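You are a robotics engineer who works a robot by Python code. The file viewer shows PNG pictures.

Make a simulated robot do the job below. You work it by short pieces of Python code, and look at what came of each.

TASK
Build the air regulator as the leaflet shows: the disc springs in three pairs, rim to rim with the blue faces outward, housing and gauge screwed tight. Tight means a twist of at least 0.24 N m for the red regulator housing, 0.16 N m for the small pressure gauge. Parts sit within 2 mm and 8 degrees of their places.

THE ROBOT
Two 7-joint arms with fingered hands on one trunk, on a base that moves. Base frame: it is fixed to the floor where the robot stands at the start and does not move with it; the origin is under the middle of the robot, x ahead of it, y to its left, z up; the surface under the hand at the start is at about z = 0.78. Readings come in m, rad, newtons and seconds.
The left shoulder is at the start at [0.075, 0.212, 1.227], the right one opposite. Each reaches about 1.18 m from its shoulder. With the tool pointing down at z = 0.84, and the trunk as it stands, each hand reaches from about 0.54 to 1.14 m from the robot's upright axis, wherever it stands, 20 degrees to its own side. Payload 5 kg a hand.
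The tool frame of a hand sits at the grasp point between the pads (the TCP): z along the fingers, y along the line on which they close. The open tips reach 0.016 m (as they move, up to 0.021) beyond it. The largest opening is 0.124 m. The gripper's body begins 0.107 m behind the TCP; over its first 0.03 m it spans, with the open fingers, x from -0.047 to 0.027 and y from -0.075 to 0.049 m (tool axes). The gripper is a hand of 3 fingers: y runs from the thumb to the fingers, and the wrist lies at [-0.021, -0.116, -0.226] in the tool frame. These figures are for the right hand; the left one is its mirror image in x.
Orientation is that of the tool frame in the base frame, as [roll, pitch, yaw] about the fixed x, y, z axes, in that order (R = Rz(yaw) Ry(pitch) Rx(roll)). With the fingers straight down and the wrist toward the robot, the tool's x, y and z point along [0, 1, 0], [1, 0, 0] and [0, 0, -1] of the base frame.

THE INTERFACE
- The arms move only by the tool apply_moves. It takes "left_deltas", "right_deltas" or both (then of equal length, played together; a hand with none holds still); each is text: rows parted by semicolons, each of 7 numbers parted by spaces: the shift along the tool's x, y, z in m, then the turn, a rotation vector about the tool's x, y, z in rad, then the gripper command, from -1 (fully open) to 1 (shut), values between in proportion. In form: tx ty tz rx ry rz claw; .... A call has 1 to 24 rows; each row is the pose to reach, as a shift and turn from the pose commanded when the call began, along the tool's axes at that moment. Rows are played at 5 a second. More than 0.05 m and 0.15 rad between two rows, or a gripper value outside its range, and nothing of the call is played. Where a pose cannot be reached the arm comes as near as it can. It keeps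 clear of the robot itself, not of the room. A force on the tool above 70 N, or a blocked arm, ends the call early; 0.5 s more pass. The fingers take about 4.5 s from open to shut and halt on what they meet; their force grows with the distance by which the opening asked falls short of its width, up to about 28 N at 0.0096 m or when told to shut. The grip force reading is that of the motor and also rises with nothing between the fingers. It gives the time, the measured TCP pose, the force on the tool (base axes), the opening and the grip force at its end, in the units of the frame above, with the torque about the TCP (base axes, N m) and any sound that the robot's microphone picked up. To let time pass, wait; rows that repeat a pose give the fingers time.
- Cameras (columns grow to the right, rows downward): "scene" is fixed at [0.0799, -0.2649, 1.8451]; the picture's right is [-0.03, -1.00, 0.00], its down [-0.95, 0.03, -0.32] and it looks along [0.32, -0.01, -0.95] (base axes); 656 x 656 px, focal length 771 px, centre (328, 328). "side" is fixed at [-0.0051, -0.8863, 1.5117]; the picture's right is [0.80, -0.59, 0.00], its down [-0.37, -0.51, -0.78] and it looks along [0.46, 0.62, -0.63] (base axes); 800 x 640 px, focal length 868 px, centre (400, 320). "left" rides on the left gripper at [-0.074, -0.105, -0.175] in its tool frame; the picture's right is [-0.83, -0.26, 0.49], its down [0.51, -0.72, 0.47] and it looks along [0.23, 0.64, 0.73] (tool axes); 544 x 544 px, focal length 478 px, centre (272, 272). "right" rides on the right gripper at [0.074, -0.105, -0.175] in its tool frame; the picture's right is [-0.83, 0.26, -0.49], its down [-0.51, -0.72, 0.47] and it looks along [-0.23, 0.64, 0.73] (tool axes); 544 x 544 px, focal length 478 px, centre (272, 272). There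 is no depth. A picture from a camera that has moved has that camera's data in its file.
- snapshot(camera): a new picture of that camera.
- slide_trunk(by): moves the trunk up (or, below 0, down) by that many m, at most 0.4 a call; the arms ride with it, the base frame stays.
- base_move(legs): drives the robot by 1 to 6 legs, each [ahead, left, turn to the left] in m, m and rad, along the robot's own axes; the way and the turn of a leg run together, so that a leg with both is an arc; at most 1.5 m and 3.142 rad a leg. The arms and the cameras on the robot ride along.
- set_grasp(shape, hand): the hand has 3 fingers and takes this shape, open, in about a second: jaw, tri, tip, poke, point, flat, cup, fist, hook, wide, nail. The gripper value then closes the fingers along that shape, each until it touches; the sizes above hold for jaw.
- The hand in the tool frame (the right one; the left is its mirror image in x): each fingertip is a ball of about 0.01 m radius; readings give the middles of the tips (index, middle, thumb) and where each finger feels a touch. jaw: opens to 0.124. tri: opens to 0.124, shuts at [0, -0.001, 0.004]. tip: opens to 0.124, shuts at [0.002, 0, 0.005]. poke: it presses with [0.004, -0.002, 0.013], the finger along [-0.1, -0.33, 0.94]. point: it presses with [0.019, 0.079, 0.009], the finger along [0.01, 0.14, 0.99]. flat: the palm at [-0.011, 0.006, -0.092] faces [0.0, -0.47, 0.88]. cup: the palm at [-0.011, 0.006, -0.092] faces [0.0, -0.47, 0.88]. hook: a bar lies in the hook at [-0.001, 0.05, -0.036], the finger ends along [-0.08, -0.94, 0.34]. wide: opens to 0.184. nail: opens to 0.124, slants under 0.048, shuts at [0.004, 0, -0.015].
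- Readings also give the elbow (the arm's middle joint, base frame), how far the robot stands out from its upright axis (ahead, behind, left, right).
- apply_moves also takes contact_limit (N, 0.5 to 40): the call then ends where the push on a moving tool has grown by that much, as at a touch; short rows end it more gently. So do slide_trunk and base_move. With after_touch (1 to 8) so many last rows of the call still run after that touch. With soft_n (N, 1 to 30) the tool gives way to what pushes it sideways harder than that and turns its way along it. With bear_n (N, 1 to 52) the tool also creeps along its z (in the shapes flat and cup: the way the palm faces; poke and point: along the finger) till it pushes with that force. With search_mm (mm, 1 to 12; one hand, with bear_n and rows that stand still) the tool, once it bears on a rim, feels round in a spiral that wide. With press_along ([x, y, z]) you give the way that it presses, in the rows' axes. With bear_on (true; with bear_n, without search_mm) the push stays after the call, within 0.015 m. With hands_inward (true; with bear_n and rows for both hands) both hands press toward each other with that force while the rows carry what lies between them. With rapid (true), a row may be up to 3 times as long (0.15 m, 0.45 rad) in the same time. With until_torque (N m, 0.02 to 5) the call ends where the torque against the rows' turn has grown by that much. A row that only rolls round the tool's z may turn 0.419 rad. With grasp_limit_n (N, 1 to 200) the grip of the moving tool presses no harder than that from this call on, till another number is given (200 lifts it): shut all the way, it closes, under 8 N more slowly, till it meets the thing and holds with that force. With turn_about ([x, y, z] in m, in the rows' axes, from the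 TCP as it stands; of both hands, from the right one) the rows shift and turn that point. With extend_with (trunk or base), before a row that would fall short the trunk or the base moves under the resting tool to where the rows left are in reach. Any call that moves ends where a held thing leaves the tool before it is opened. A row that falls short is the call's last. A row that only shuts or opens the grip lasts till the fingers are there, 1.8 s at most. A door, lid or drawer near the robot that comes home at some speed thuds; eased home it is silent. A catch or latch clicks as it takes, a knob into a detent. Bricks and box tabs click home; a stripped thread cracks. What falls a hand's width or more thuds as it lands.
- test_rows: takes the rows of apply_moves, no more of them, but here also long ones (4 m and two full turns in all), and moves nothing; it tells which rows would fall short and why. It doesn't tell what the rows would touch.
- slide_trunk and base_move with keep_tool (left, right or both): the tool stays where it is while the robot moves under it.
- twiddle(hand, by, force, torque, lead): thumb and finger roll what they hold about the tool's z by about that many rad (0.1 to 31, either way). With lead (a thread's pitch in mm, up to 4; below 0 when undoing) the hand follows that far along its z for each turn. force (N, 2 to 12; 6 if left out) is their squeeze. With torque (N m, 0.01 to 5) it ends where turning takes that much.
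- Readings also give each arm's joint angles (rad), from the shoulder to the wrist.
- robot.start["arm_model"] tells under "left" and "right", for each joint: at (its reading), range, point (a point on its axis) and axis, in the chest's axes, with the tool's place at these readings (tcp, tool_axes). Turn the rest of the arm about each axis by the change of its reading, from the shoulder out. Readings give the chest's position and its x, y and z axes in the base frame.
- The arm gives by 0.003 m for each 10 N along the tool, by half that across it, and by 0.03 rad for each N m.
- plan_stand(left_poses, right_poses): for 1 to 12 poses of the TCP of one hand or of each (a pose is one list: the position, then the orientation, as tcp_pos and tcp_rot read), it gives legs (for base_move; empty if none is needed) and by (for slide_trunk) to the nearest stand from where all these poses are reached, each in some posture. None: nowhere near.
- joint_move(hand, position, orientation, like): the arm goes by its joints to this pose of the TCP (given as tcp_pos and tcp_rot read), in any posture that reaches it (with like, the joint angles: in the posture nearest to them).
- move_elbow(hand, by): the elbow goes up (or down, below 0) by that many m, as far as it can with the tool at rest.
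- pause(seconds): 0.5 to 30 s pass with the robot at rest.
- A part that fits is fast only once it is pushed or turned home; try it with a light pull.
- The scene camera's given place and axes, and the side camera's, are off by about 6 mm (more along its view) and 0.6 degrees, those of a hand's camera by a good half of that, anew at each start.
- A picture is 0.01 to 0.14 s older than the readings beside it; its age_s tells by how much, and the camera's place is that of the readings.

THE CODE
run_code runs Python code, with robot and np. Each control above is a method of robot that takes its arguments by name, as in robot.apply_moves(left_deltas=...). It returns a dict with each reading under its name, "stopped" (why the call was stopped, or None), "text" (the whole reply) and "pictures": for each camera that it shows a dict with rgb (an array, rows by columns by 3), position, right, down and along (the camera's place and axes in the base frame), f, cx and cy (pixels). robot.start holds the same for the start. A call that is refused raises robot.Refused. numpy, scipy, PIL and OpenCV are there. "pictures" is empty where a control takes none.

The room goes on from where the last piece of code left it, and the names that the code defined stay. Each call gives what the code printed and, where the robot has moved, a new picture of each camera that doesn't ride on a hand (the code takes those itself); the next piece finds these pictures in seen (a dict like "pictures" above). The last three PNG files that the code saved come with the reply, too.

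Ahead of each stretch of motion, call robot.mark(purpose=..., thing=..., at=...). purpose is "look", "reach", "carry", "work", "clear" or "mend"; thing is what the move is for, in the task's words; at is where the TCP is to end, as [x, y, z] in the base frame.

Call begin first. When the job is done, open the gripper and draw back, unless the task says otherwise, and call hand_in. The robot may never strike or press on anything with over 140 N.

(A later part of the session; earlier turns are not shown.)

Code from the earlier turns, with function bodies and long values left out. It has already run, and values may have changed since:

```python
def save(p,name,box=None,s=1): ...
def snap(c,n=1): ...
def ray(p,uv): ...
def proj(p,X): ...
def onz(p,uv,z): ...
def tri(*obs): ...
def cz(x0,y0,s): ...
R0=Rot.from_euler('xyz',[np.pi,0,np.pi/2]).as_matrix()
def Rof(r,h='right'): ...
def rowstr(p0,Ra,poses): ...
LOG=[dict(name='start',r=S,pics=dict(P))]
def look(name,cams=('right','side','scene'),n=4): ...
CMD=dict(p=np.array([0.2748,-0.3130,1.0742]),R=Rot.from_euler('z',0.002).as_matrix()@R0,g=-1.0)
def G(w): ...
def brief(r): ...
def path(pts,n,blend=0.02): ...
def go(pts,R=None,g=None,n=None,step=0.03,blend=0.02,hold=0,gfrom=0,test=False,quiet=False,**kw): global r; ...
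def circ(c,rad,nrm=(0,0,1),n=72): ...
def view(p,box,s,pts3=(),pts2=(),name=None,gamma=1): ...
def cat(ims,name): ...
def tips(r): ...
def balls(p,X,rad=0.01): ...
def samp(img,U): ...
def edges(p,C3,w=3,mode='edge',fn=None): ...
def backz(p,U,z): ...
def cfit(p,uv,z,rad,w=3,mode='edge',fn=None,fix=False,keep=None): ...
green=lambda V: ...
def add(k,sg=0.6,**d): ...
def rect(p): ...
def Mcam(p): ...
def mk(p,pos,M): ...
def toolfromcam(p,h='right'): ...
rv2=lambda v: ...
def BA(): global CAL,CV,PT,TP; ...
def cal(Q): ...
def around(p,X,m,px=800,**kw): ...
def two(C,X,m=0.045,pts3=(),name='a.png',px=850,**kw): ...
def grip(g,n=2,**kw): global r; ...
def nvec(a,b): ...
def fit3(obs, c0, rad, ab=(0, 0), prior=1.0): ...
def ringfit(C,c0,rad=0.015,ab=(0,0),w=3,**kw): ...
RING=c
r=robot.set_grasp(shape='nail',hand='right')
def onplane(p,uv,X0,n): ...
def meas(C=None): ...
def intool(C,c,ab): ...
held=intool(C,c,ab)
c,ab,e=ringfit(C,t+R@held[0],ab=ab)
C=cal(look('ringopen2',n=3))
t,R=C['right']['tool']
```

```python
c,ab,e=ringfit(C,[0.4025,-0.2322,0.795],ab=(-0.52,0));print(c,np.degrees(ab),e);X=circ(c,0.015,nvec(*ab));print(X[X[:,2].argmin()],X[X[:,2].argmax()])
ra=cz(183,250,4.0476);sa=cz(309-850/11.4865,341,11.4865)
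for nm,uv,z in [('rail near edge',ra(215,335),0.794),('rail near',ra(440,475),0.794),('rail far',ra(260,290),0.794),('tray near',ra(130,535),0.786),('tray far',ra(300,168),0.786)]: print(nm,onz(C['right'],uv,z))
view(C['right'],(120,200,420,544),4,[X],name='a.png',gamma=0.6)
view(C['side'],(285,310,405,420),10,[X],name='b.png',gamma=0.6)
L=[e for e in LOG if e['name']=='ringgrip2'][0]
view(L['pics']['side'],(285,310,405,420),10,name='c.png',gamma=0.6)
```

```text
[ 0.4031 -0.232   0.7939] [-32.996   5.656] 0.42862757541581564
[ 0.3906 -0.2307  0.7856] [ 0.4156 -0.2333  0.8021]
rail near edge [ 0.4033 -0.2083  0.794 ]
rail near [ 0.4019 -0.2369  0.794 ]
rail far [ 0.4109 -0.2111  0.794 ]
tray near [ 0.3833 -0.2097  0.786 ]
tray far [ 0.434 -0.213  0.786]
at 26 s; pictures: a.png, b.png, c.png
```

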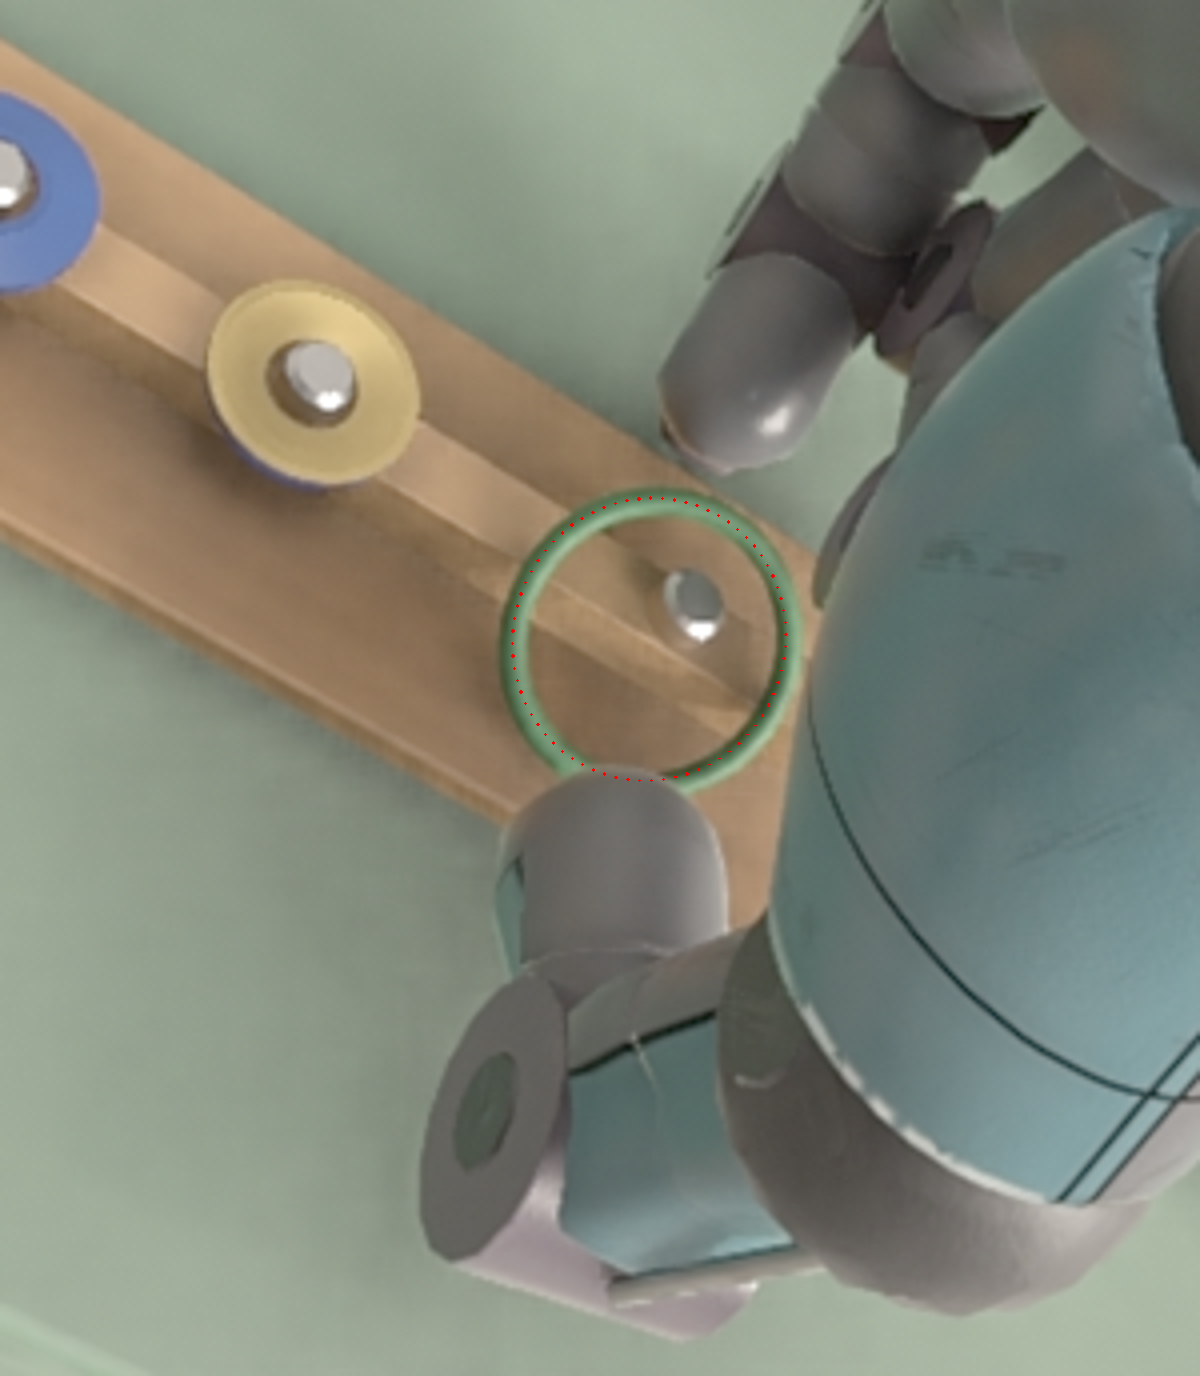

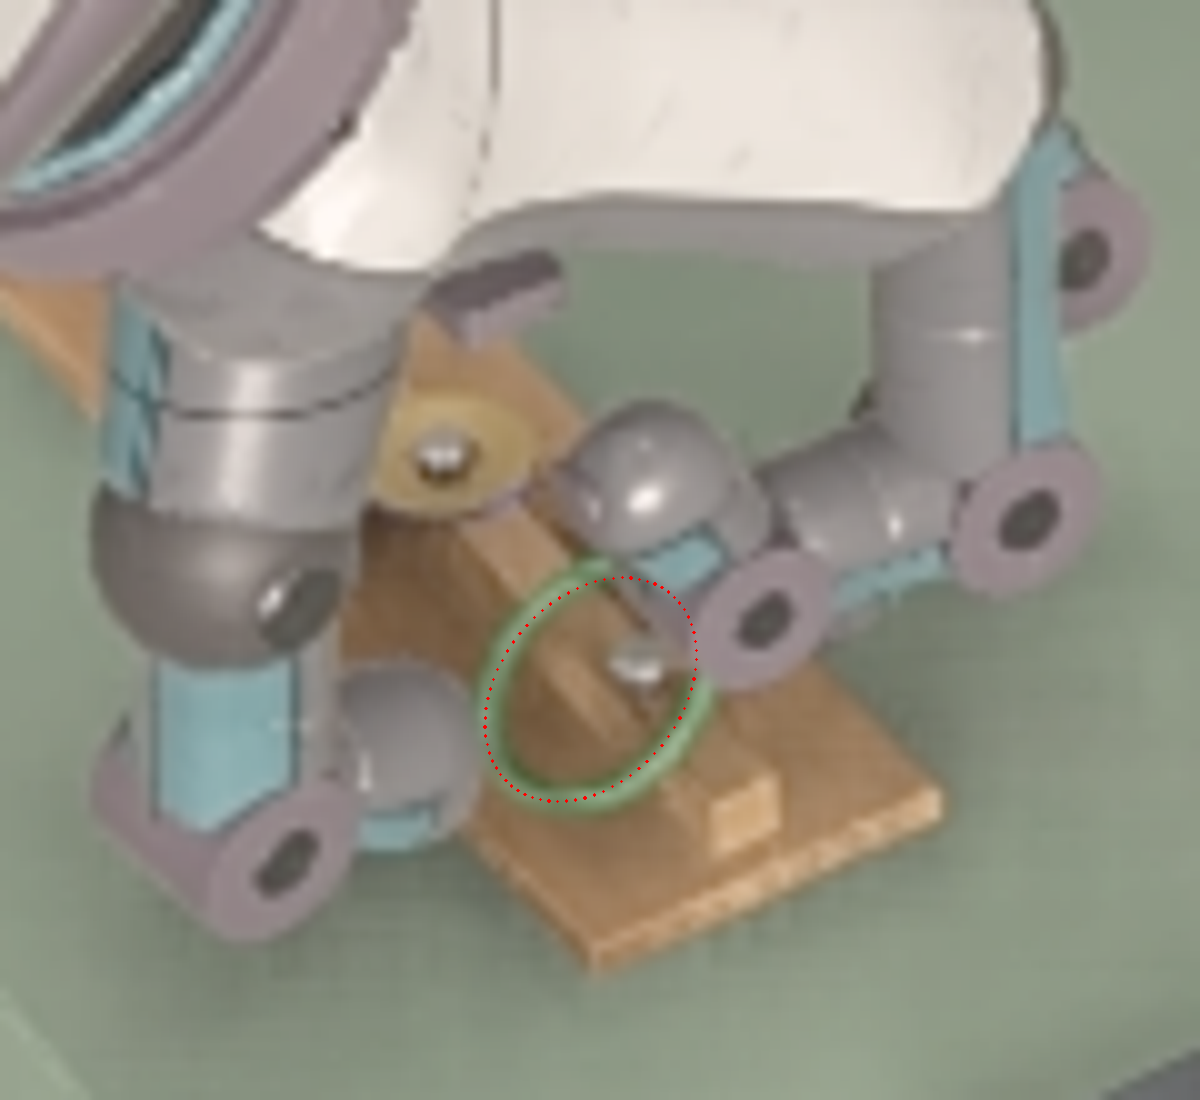

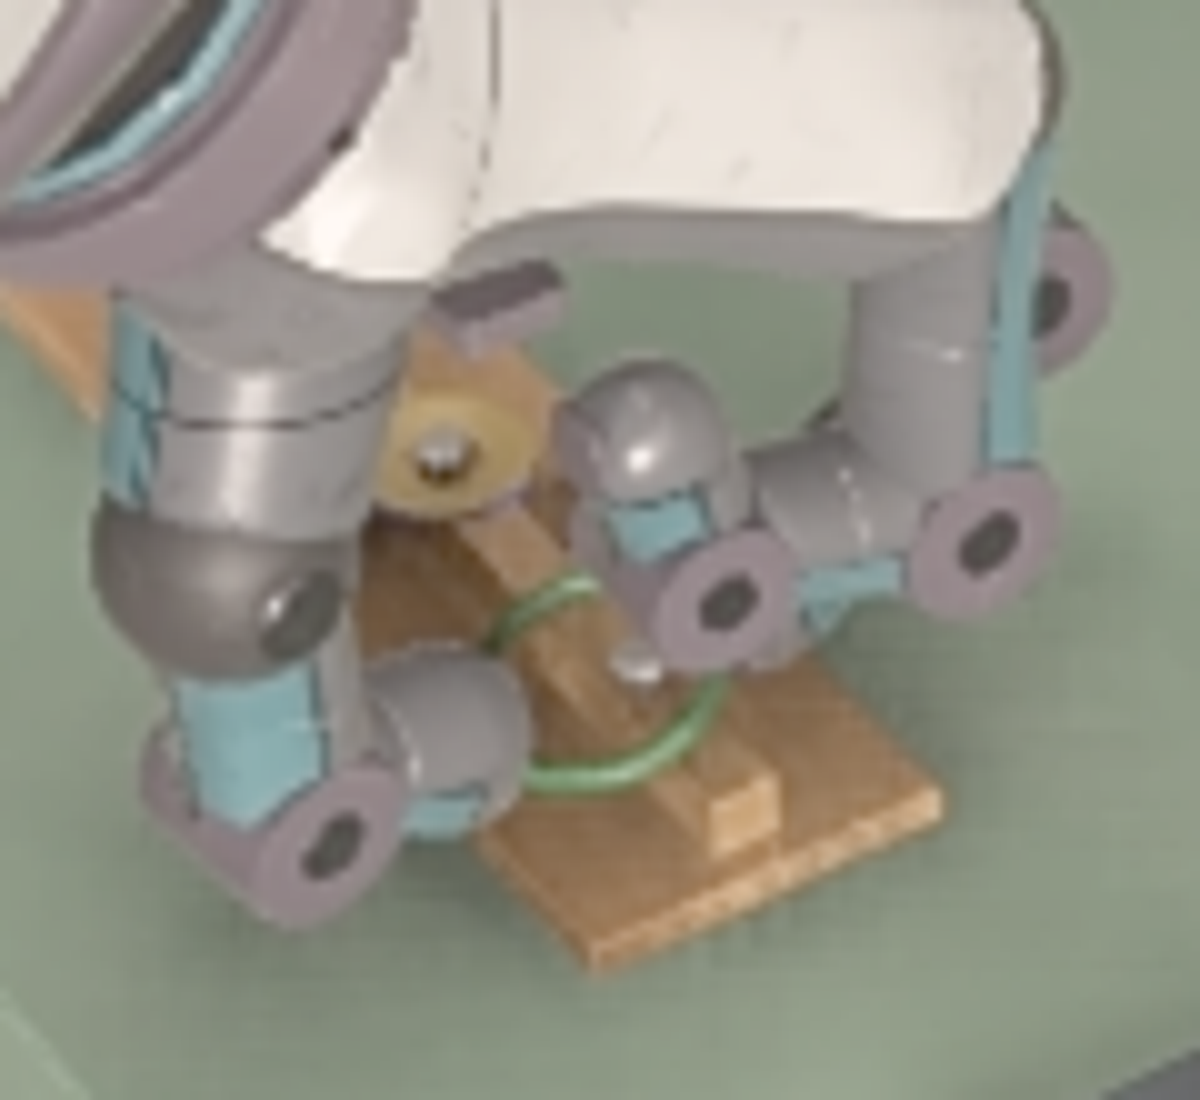

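```python
t=meas(C)
for nm,cam,uv,x in [('thumb hub+',C['right'],(241.25,477.5),0.015),('thumb hub-',C['side'],(313.7,396.2),-0.010),('idx hub+',C['right'],(120+748/4,200+200/4),0.014)]:
    print(nm,R.T@(onplane(cam,uv,t+R@[x,0,0],R[:,0])-t))
def sync(C=None):
    CMD['p']=meas(C); CMD['R']=Rof(r)
T=np.array([0.4105,-0.2348,0.7785])
robot.mark(purpose='mend',thing='green O-ring',at=T.tolist())
go([[0.4105,-0.2348,0.784],T],R=R0,n=12,blend=0.002,contact_limit=1.2)
if r['stopped']: sync()
C=cal(look('nudge0',n=3));print(C['right']['tool'][0])
two(C,RING,pts3=[circ(RING,0.015),tips(r)],gamma=0.7)
```

```text
thumb hub+ [ 0.015  -0.0606 -0.0308]
thumb hub- [-0.01   -0.0533 -0.0206]
idx hub+ [ 0.014   0.0463 -0.025 ]
STOPPED stopped in row 12 (right hand): the force on the tool changed by as much as was asked; the commanded pose now lies on the row's line, as far along as the tool got
clock: 29.3
right_tcp_pos: [0.4117, -0.2335, 0.7803]
right_tcp_rot: [3.139, 0.0, 1.573]
right_ft_force: [0.4, -0.1, 0.8]
right_moment: [0.0, 0.01, 0.01]
right_gripper_width: 0.0417
right_gripper_force: 0.1
right_shape: nail
right_fingertips: [[0.0034, 0.0305, -0.0142], [-0.0128, -0.0036, -0.0559], [0.0029, -0.0319, -0.0164]]
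right_joint angles: [-0.628, 2.023, 0.461, 2.039, 0.504, -0.618, 1.569]
right_elbow: [0.054, -0.4856, 1.2954]
right joints allow a turn about the tool's z of: [2.094, -6.283]
chest position: [-0.181, 0.1492, 1.2367]
stopped in row 12 (right hand): the force on the tool changed by as much as was asked; the commanded pose now lies on the row's line, as far along as the tool got
cmd [ 0.4105 -0.2348  0.7785] meas-cmd [0.0012 0.0013 0.0018]
[ 0.412  -0.2351  0.7791]
box [181, 256] scale 3.8991
box [309, 341] scale 11.4865
at 29 s; pictures: scene, side, a.png
```

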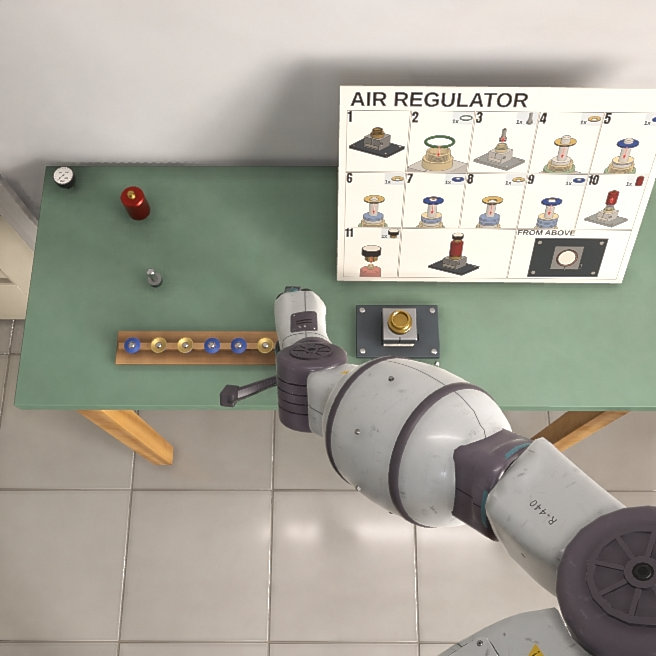

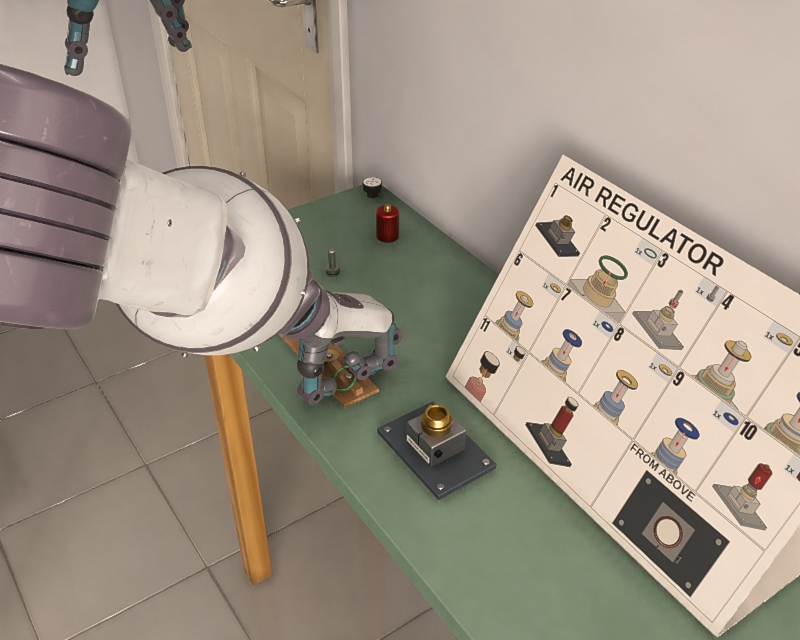

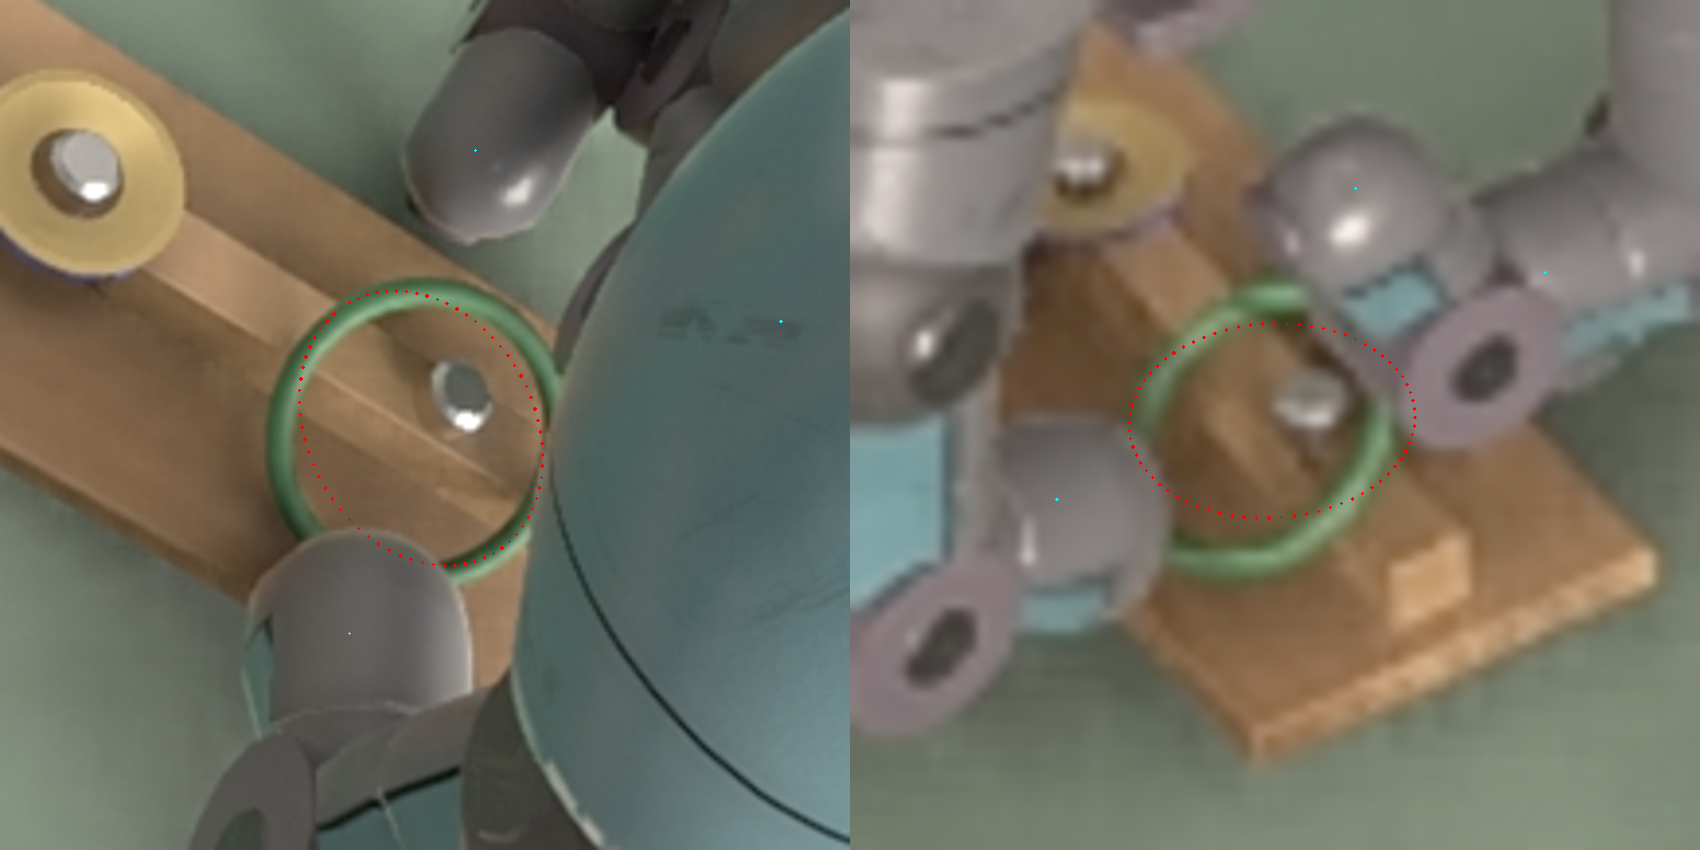

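```python
T=CMD['p']+[0.006,0,0.0006]
robot.mark(purpose='mend',thing='green O-ring',at=T.tolist())
go([T],n=6,contact_limit=3.5)
if r['stopped']: sync()
C=cal(look('nudge1',n=3));print(C['right']['tool'][0])
c,ab,e=ringfit(C,[0.4055,-0.2322,0.796],ab=(-0.6,0));print(c,np.degrees(ab),e);X=circ(c,0.015,nvec(*ab));print(X[X[:,2].argmin()],X[X[:,2].argmax()])
two(C,RING,pts3=[X,tips(r)],gamma=0.7)
```

```text
clock: 30.7
right_tcp_pos: [0.4177, -0.2355, 0.7795]
right_tcp_rot: [3.139, 0.0, 1.573]
right_ft_force: [-0.1, 0.3, -0.1]
right_moment: [0.01, 0.01, -0.01]
right_gripper_width: 0.0417
right_gripper_force: 0.1
right_shape: nail
right_fingertips: [[0.0034, 0.0305, -0.0142], [-0.0128, -0.0036, -0.0559], [0.0029, -0.0319, -0.0164]]
right_joint angles: [-0.63, 2.035, 0.464, 2.025, 0.515, -0.611, 1.567]
right_elbow: [0.0564, -0.4831, 1.2962]
right joints allow a turn about the tool's z of: [2.094, -6.283]
chest position: [-0.1809, 0.1491, 1.2367]
cmd [ 0.4178 -0.2343  0.7803] meas-cmd [-0.0001 -0.0012 -0.0008]
[ 0.4165 -0.2349  0.7799]
[ 0.4052 -0.2323  0.7964] [-35.5131   3.8094] 0.2905751044820482
[ 0.3931 -0.231   0.7876] [ 0.4174 -0.2336  0.8051]
box [176, 264] scale 3.8288
box [309, 341] scale 11.4865
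at 31 s; pictures: scene, side, a.png
```

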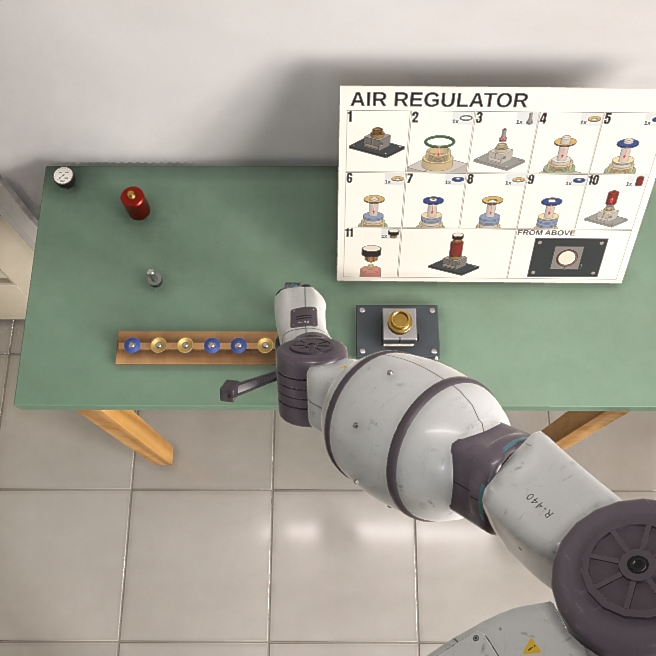

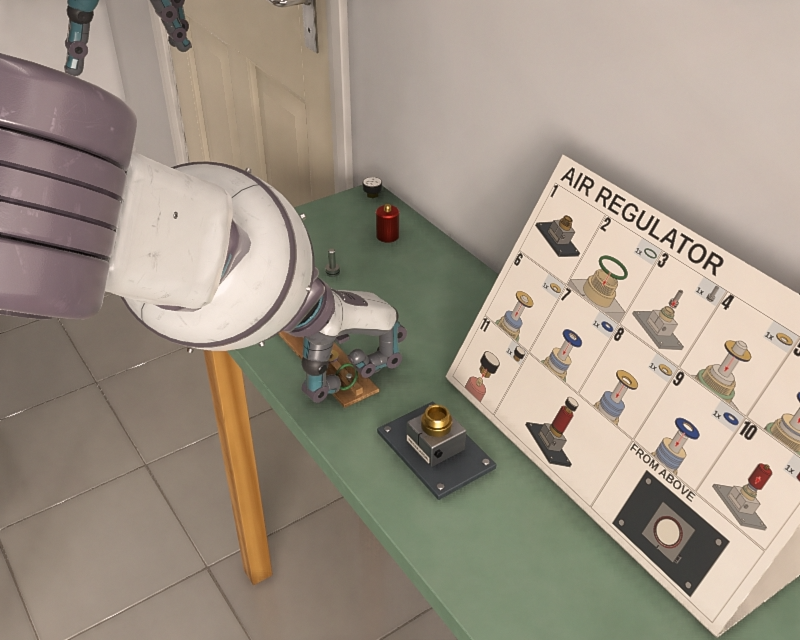

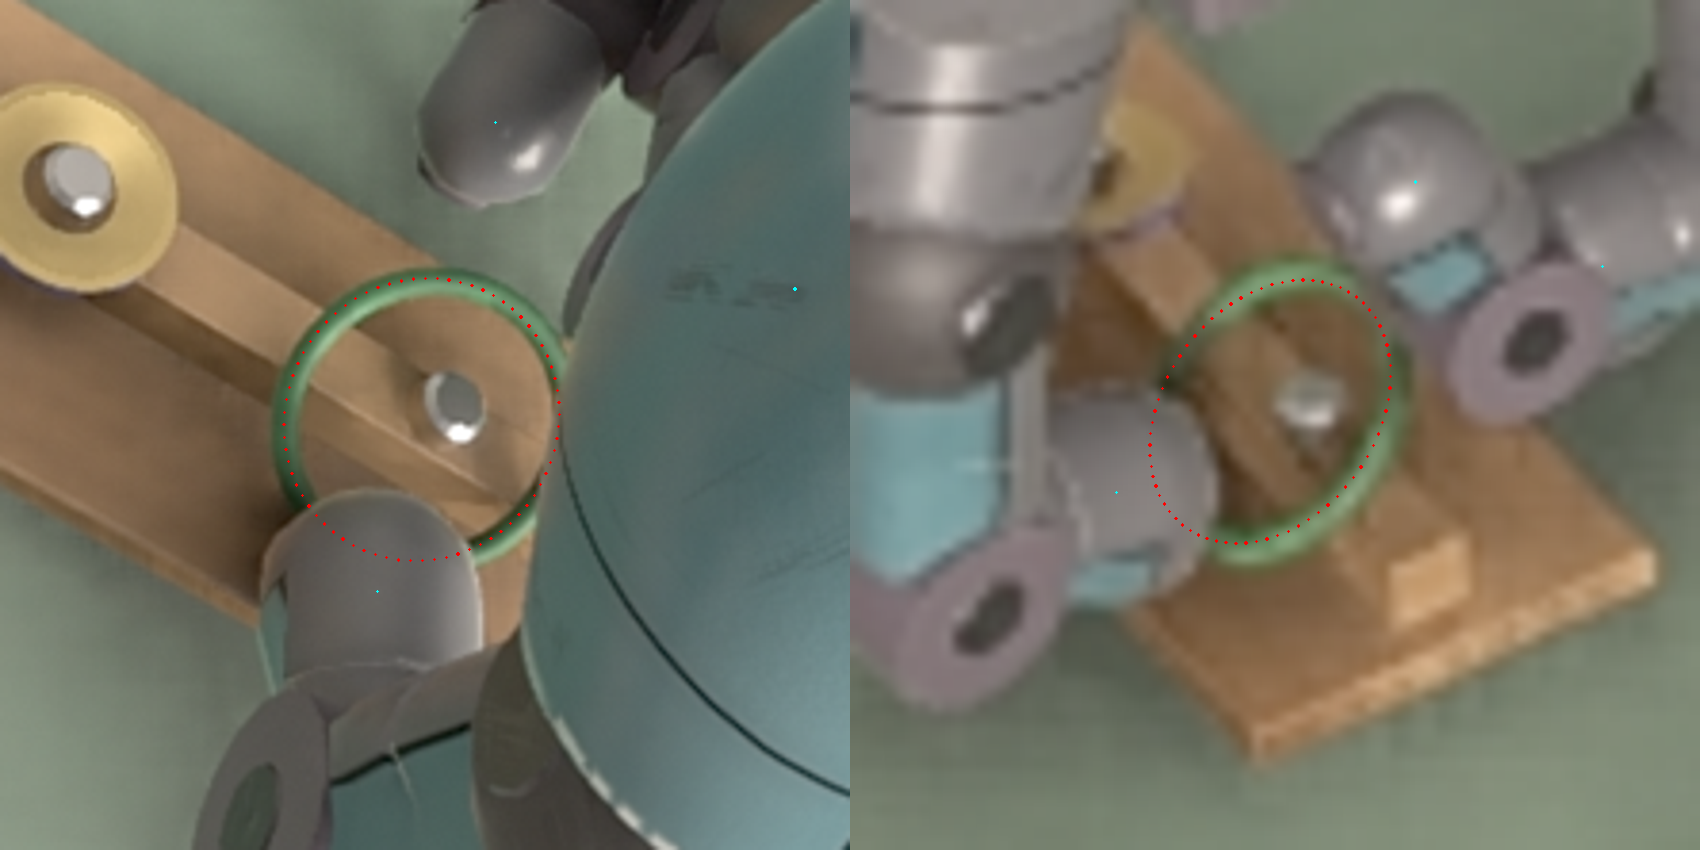

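```python
T=np.array([0.409,-0.2348,0.7835])
robot.mark(purpose='mend',thing='green O-ring',at=T.tolist())
go([[0.4155,-0.2345,0.785],T],n=7,blend=0.004)
C=cal(look('nudge2',n=3));print(C['right']['tool'][0])
c,ab,e=ringfit(C,[0.406,-0.2322,0.7955]);print(c,np.degrees(ab),e);X=circ(c,0.015,nvec(*ab))
two(C,RING,pts3=[X,tips(r)],gamma=0.7)
```

```text
clock: 32.2
right_tcp_pos: [0.4092, -0.2357, 0.7842]
right_tcp_rot: [3.139, 0.0, 1.573]
right_ft_force: [0.0, 0.7, 0.2]
right_moment: [-0.02, 0.01, 0.0]
right_gripper_width: 0.0417
right_gripper_force: 0.0
right_shape: nail
right_fingertips: [[0.0034, 0.0305, -0.0142], [-0.0128, -0.0036, -0.0559], [0.0029, -0.0319, -0.0164]]
right_joint angles: [-0.611, 2.014, 0.452, 2.047, 0.513, -0.621, 1.557]
right_elbow: [0.0455, -0.4902, 1.2958]
right joints allow a turn about the tool's z of: [2.094, -6.283]
chest position: [-0.1809, 0.1492, 1.2367]
cmd [ 0.409  -0.2348  0.7835] meas-cmd [ 0.0002 -0.0009  0.0007]
[ 0.4091 -0.236   0.783 ]
[ 0.4081 -0.2325  0.7954] [-0.1485  1.5399] 0.1949477279641227
box [178, 254] scale 3.972
box [309, 341] scale 11.4865
at 32 s; pictures: scene, side, a.png
```

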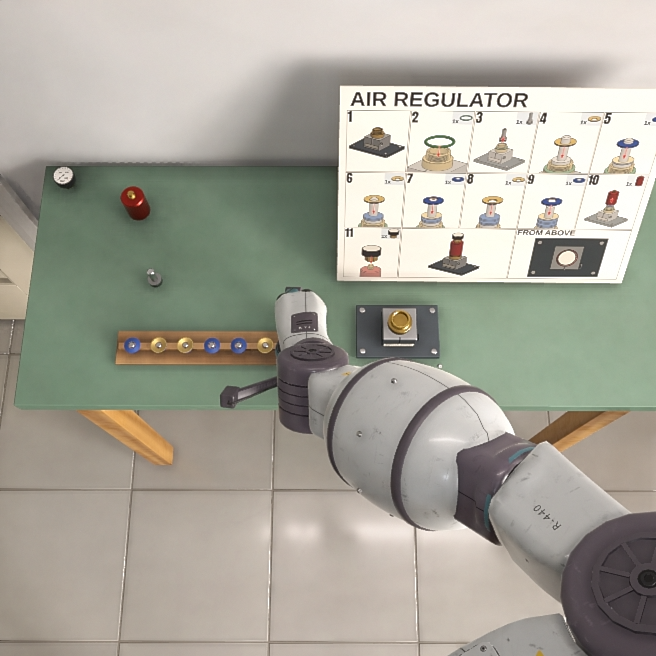

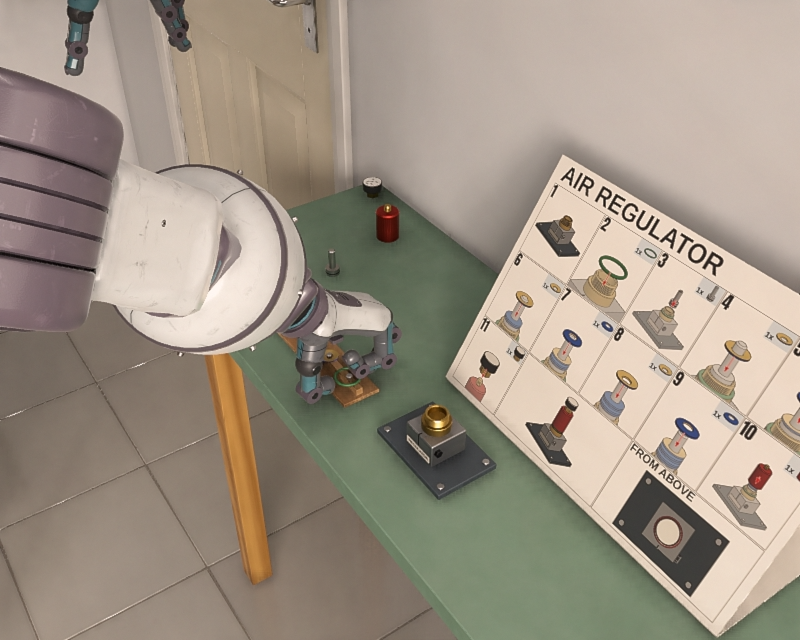

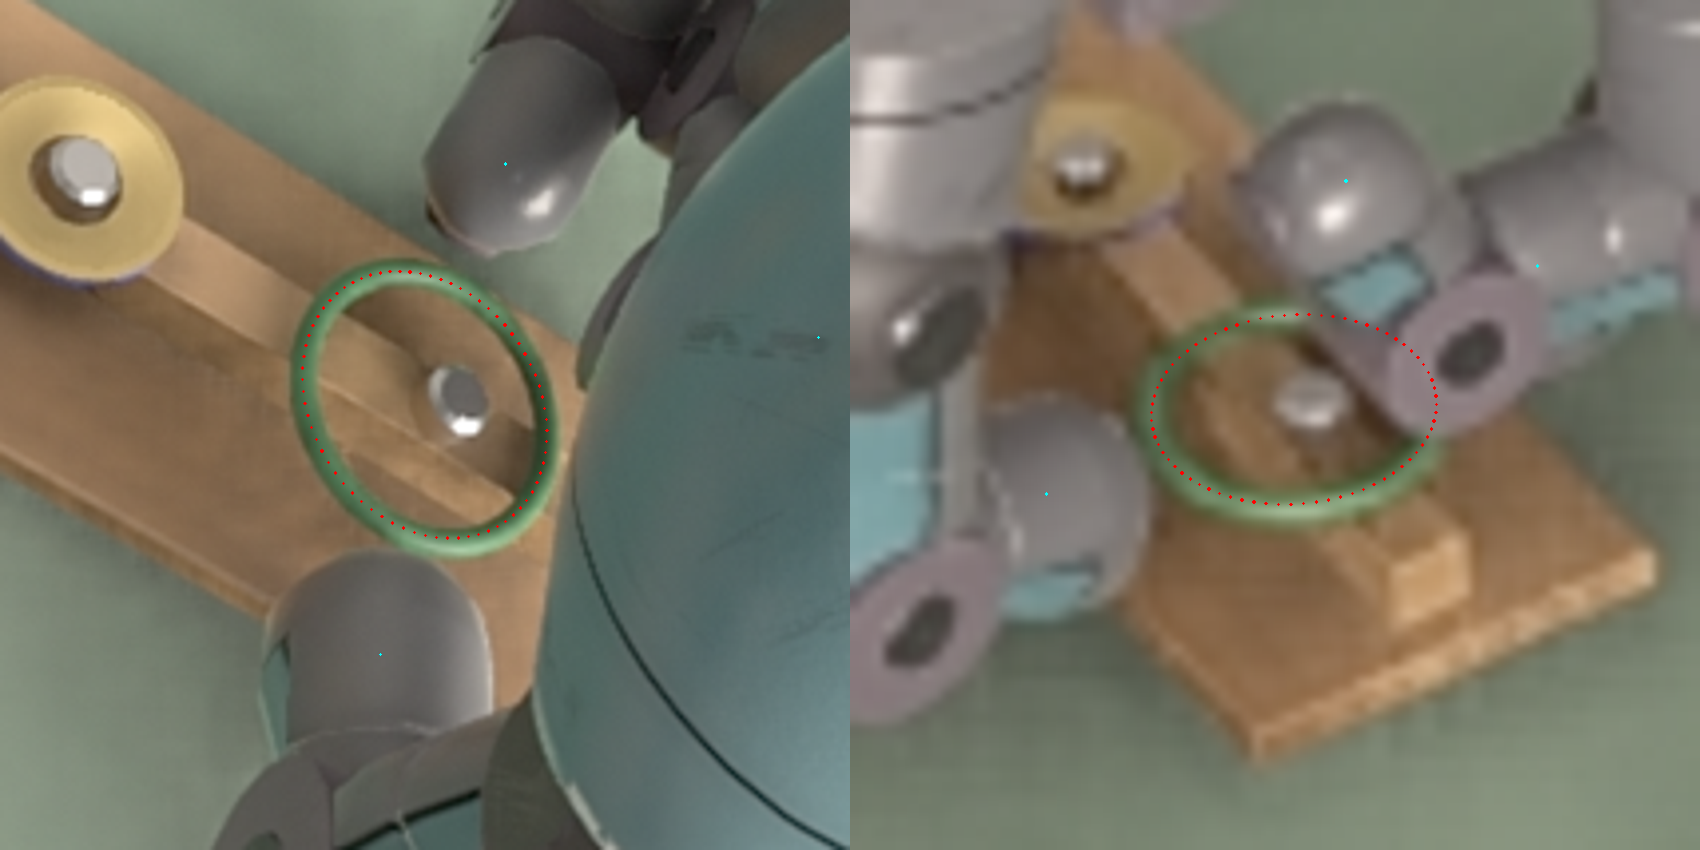

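```python
RING=c.copy()
RN=rv2([0,-0.05,0])@R0
PIN=np.array([0.0037,-0.0008,-0.0156])
T=np.array([RING[0],RING[1],0.7950])-RN@PIN
robot.mark(purpose='reach',thing='green O-ring',at=T.tolist())
go([T+[0,0,0.0035]],R=RN,g=G(0.037),n=4,quiet=True)
go([T],n=8,contact_limit=1.2)
if r['stopped']: sync()
C=cal(look('atring3',n=3));print(C['right']['tool'][0]);print(tips(r))
c,ab,e=ringfit(C,RING);print(c,np.degrees(ab),e);X=circ(c,0.015,nvec(*ab))
two(C,RING,pts3=[X,tips(r)],gamma=0.7)
```

```text
cmd [ 0.4097 -0.2362  0.783 ] meas-cmd [-0.0006 -0.0005 -0.001 ]
clock: 35.2
right_tcp_pos: [0.4106, -0.2371, 0.7803]
right_tcp_rot: [3.095, 0.002, 1.569]
right_ft_force: [-0.2, -0.4, 0.6]
right_moment: [0.03, -0.01, 0.0]
right_gripper_width: 0.0372
right_gripper_force: 0.2
right_shape: nail
right_fingertips: [[0.004, 0.029, -0.0139], [-0.0125, -0.0045, -0.0569], [0.0033, -0.0286, -0.017]]
right_joint angles: [-0.654, 1.981, 0.49, 2.058, 0.414, -0.641, 1.602]
right_elbow: [0.041, -0.4946, 1.2825]
right joints allow a turn about the tool's z of: [2.094, -6.283]
chest position: [-0.181, 0.1492, 1.2367]
cmd [ 0.4097 -0.2362  0.7795] meas-cmd [ 0.0009 -0.0009  0.0008]
[ 0.4086 -0.2374  0.7791]
[[ 0.4389 -0.2331  0.7955]
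 [ 0.4034 -0.2495  0.837 ]
 [ 0.3812 -0.2337  0.7959]]
[ 0.4065 -0.2324  0.7952] [1.1167 1.945 ] 0.3672420675486495
box [182, 241] scale 3.972
box [311, 340] scale 11.4865
at 35 s; pictures: scene, side, a.png
```

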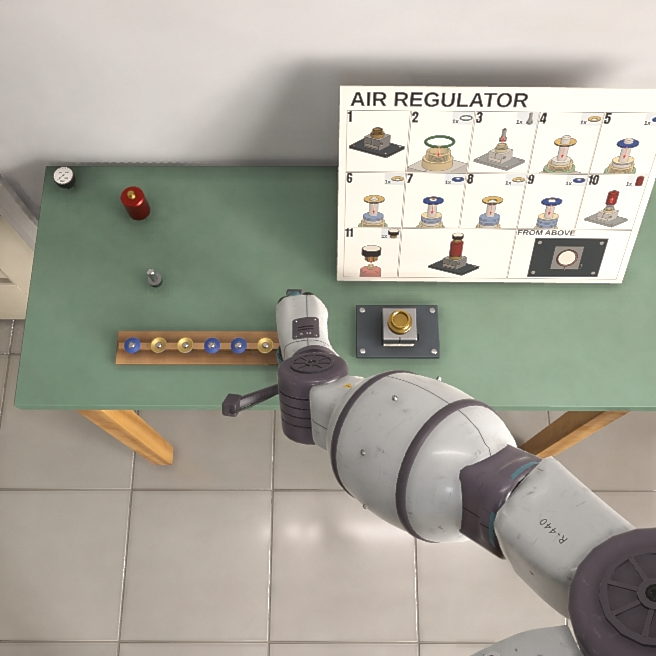

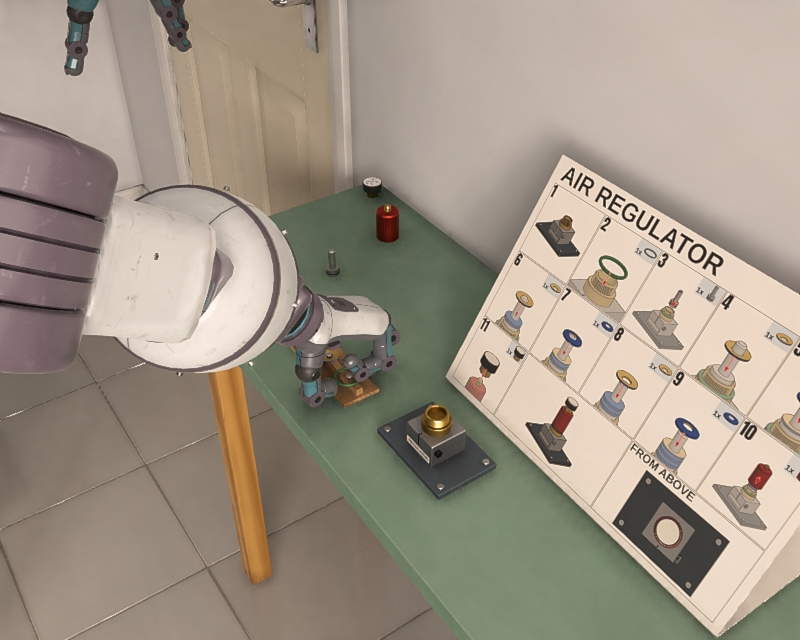

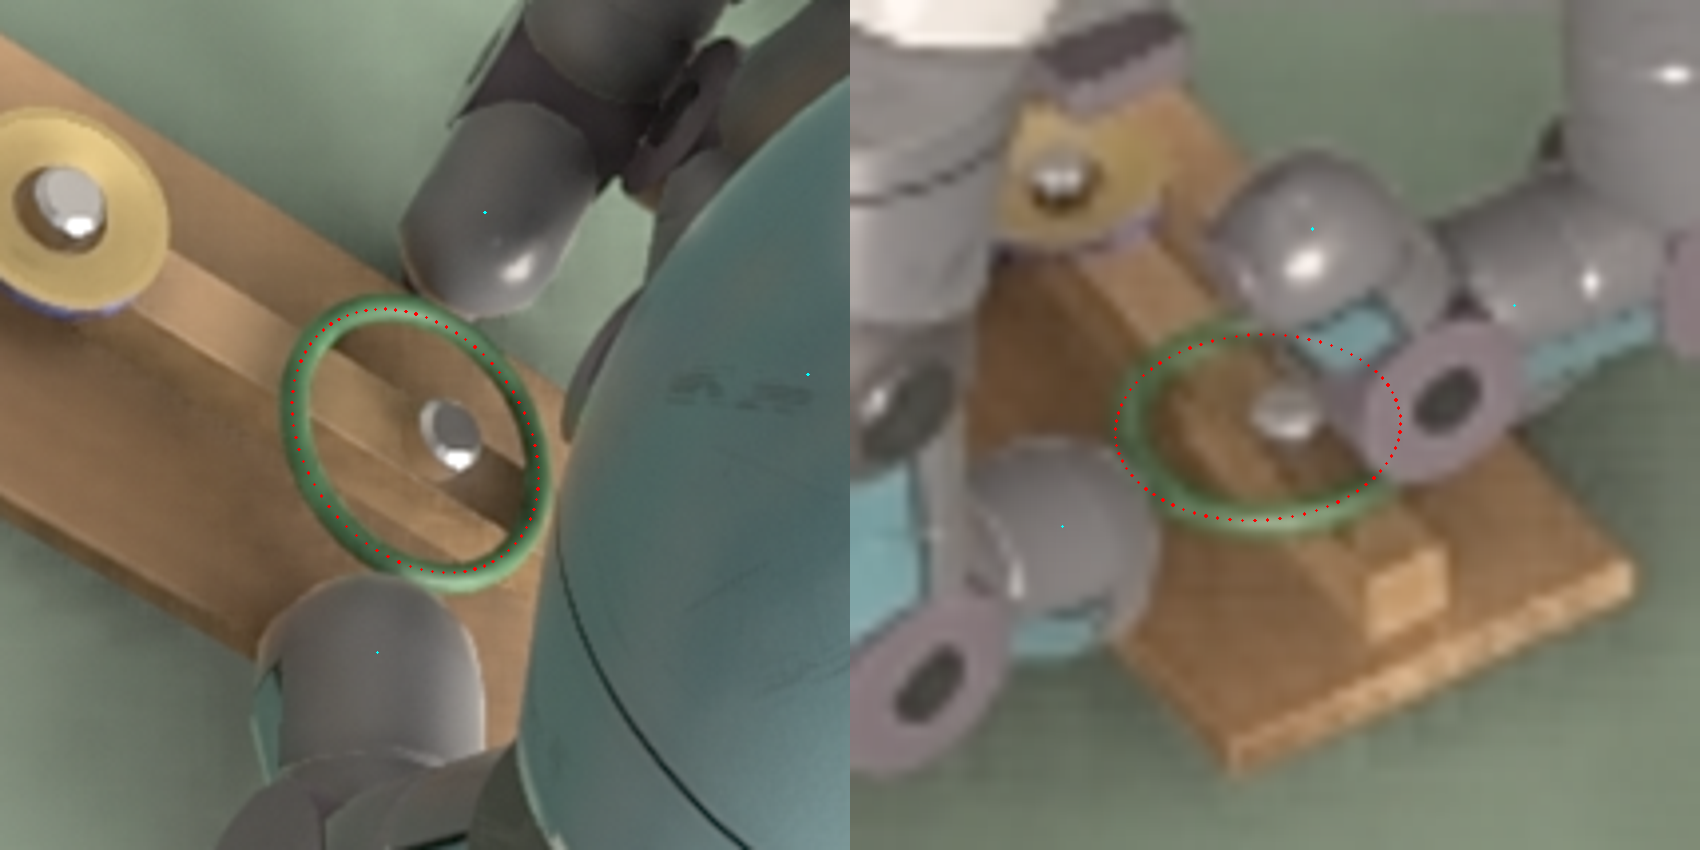

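```python
go([CMD['p']+[0,0.0005,0.0006]],g=G(0.026),n=1,hold=4,grasp_limit_n=2)
C=cal(look('ringgrip3',n=1));print(C['right']['tool'][0]);print(tips(r))
c,ab,e=ringfit(C,RING);print(c,np.degrees(ab),e);X=circ(c,0.015,nvec(*ab));held=intool(C,c,ab);print(held)
two(C,RING,pts3=[X,tips(r)],gamma=0.7)
```

```text
clock: 36.8
right_tcp_pos: [0.4085, -0.2365, 0.7796]
right_tcp_rot: [3.095, 0.002, 1.569]
right_ft_force: [-0.5, 0.7, 0.0]
right_mean force: [-0.44, -0.02, 1.07]
right_moment: [0.01, 0.01, -0.06]
right_gripper_width: 0.0295
right_gripper_force: 1.4
right_shape: nail
right_fingertips: [[0.0044, 0.0247, -0.015], [-0.0132, -0.0035, -0.0624], [0.0032, -0.0268, -0.0163]]
right_touch: [[0.0043, 0.0159, -0.0153], -, [0.0033, -0.02, -0.0126]]
right_joint angles: [-0.653, 1.981, 0.49, 2.059, 0.415, -0.642, 1.602]
right_elbow: [0.0361, -0.4964, 1.2817]
right joints allow a turn about the tool's z of: [2.094, -6.283]
chest position: [-0.1811, 0.1492, 1.2367]
cmd [ 0.4097 -0.2357  0.7801] meas-cmd [-0.0012 -0.0008 -0.0005]
[ 0.4093 -0.2377  0.7796]
[[ 0.4325 -0.2321  0.7957]
 [ 0.4021 -0.2496  0.8418]
 [ 0.381  -0.2332  0.7946]]
[ 0.4068 -0.2331  0.7959] [0.4881 1.745 ] 0.2136307233178453
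(array([ 0.0045, -0.0017, -0.0164]), array([ 0.028,  0.057, -0.998]))
box [180, 242] scale 3.972
box [311, 340] scale 11.4865
at 37 s; pictures: scene, side, a.png
```

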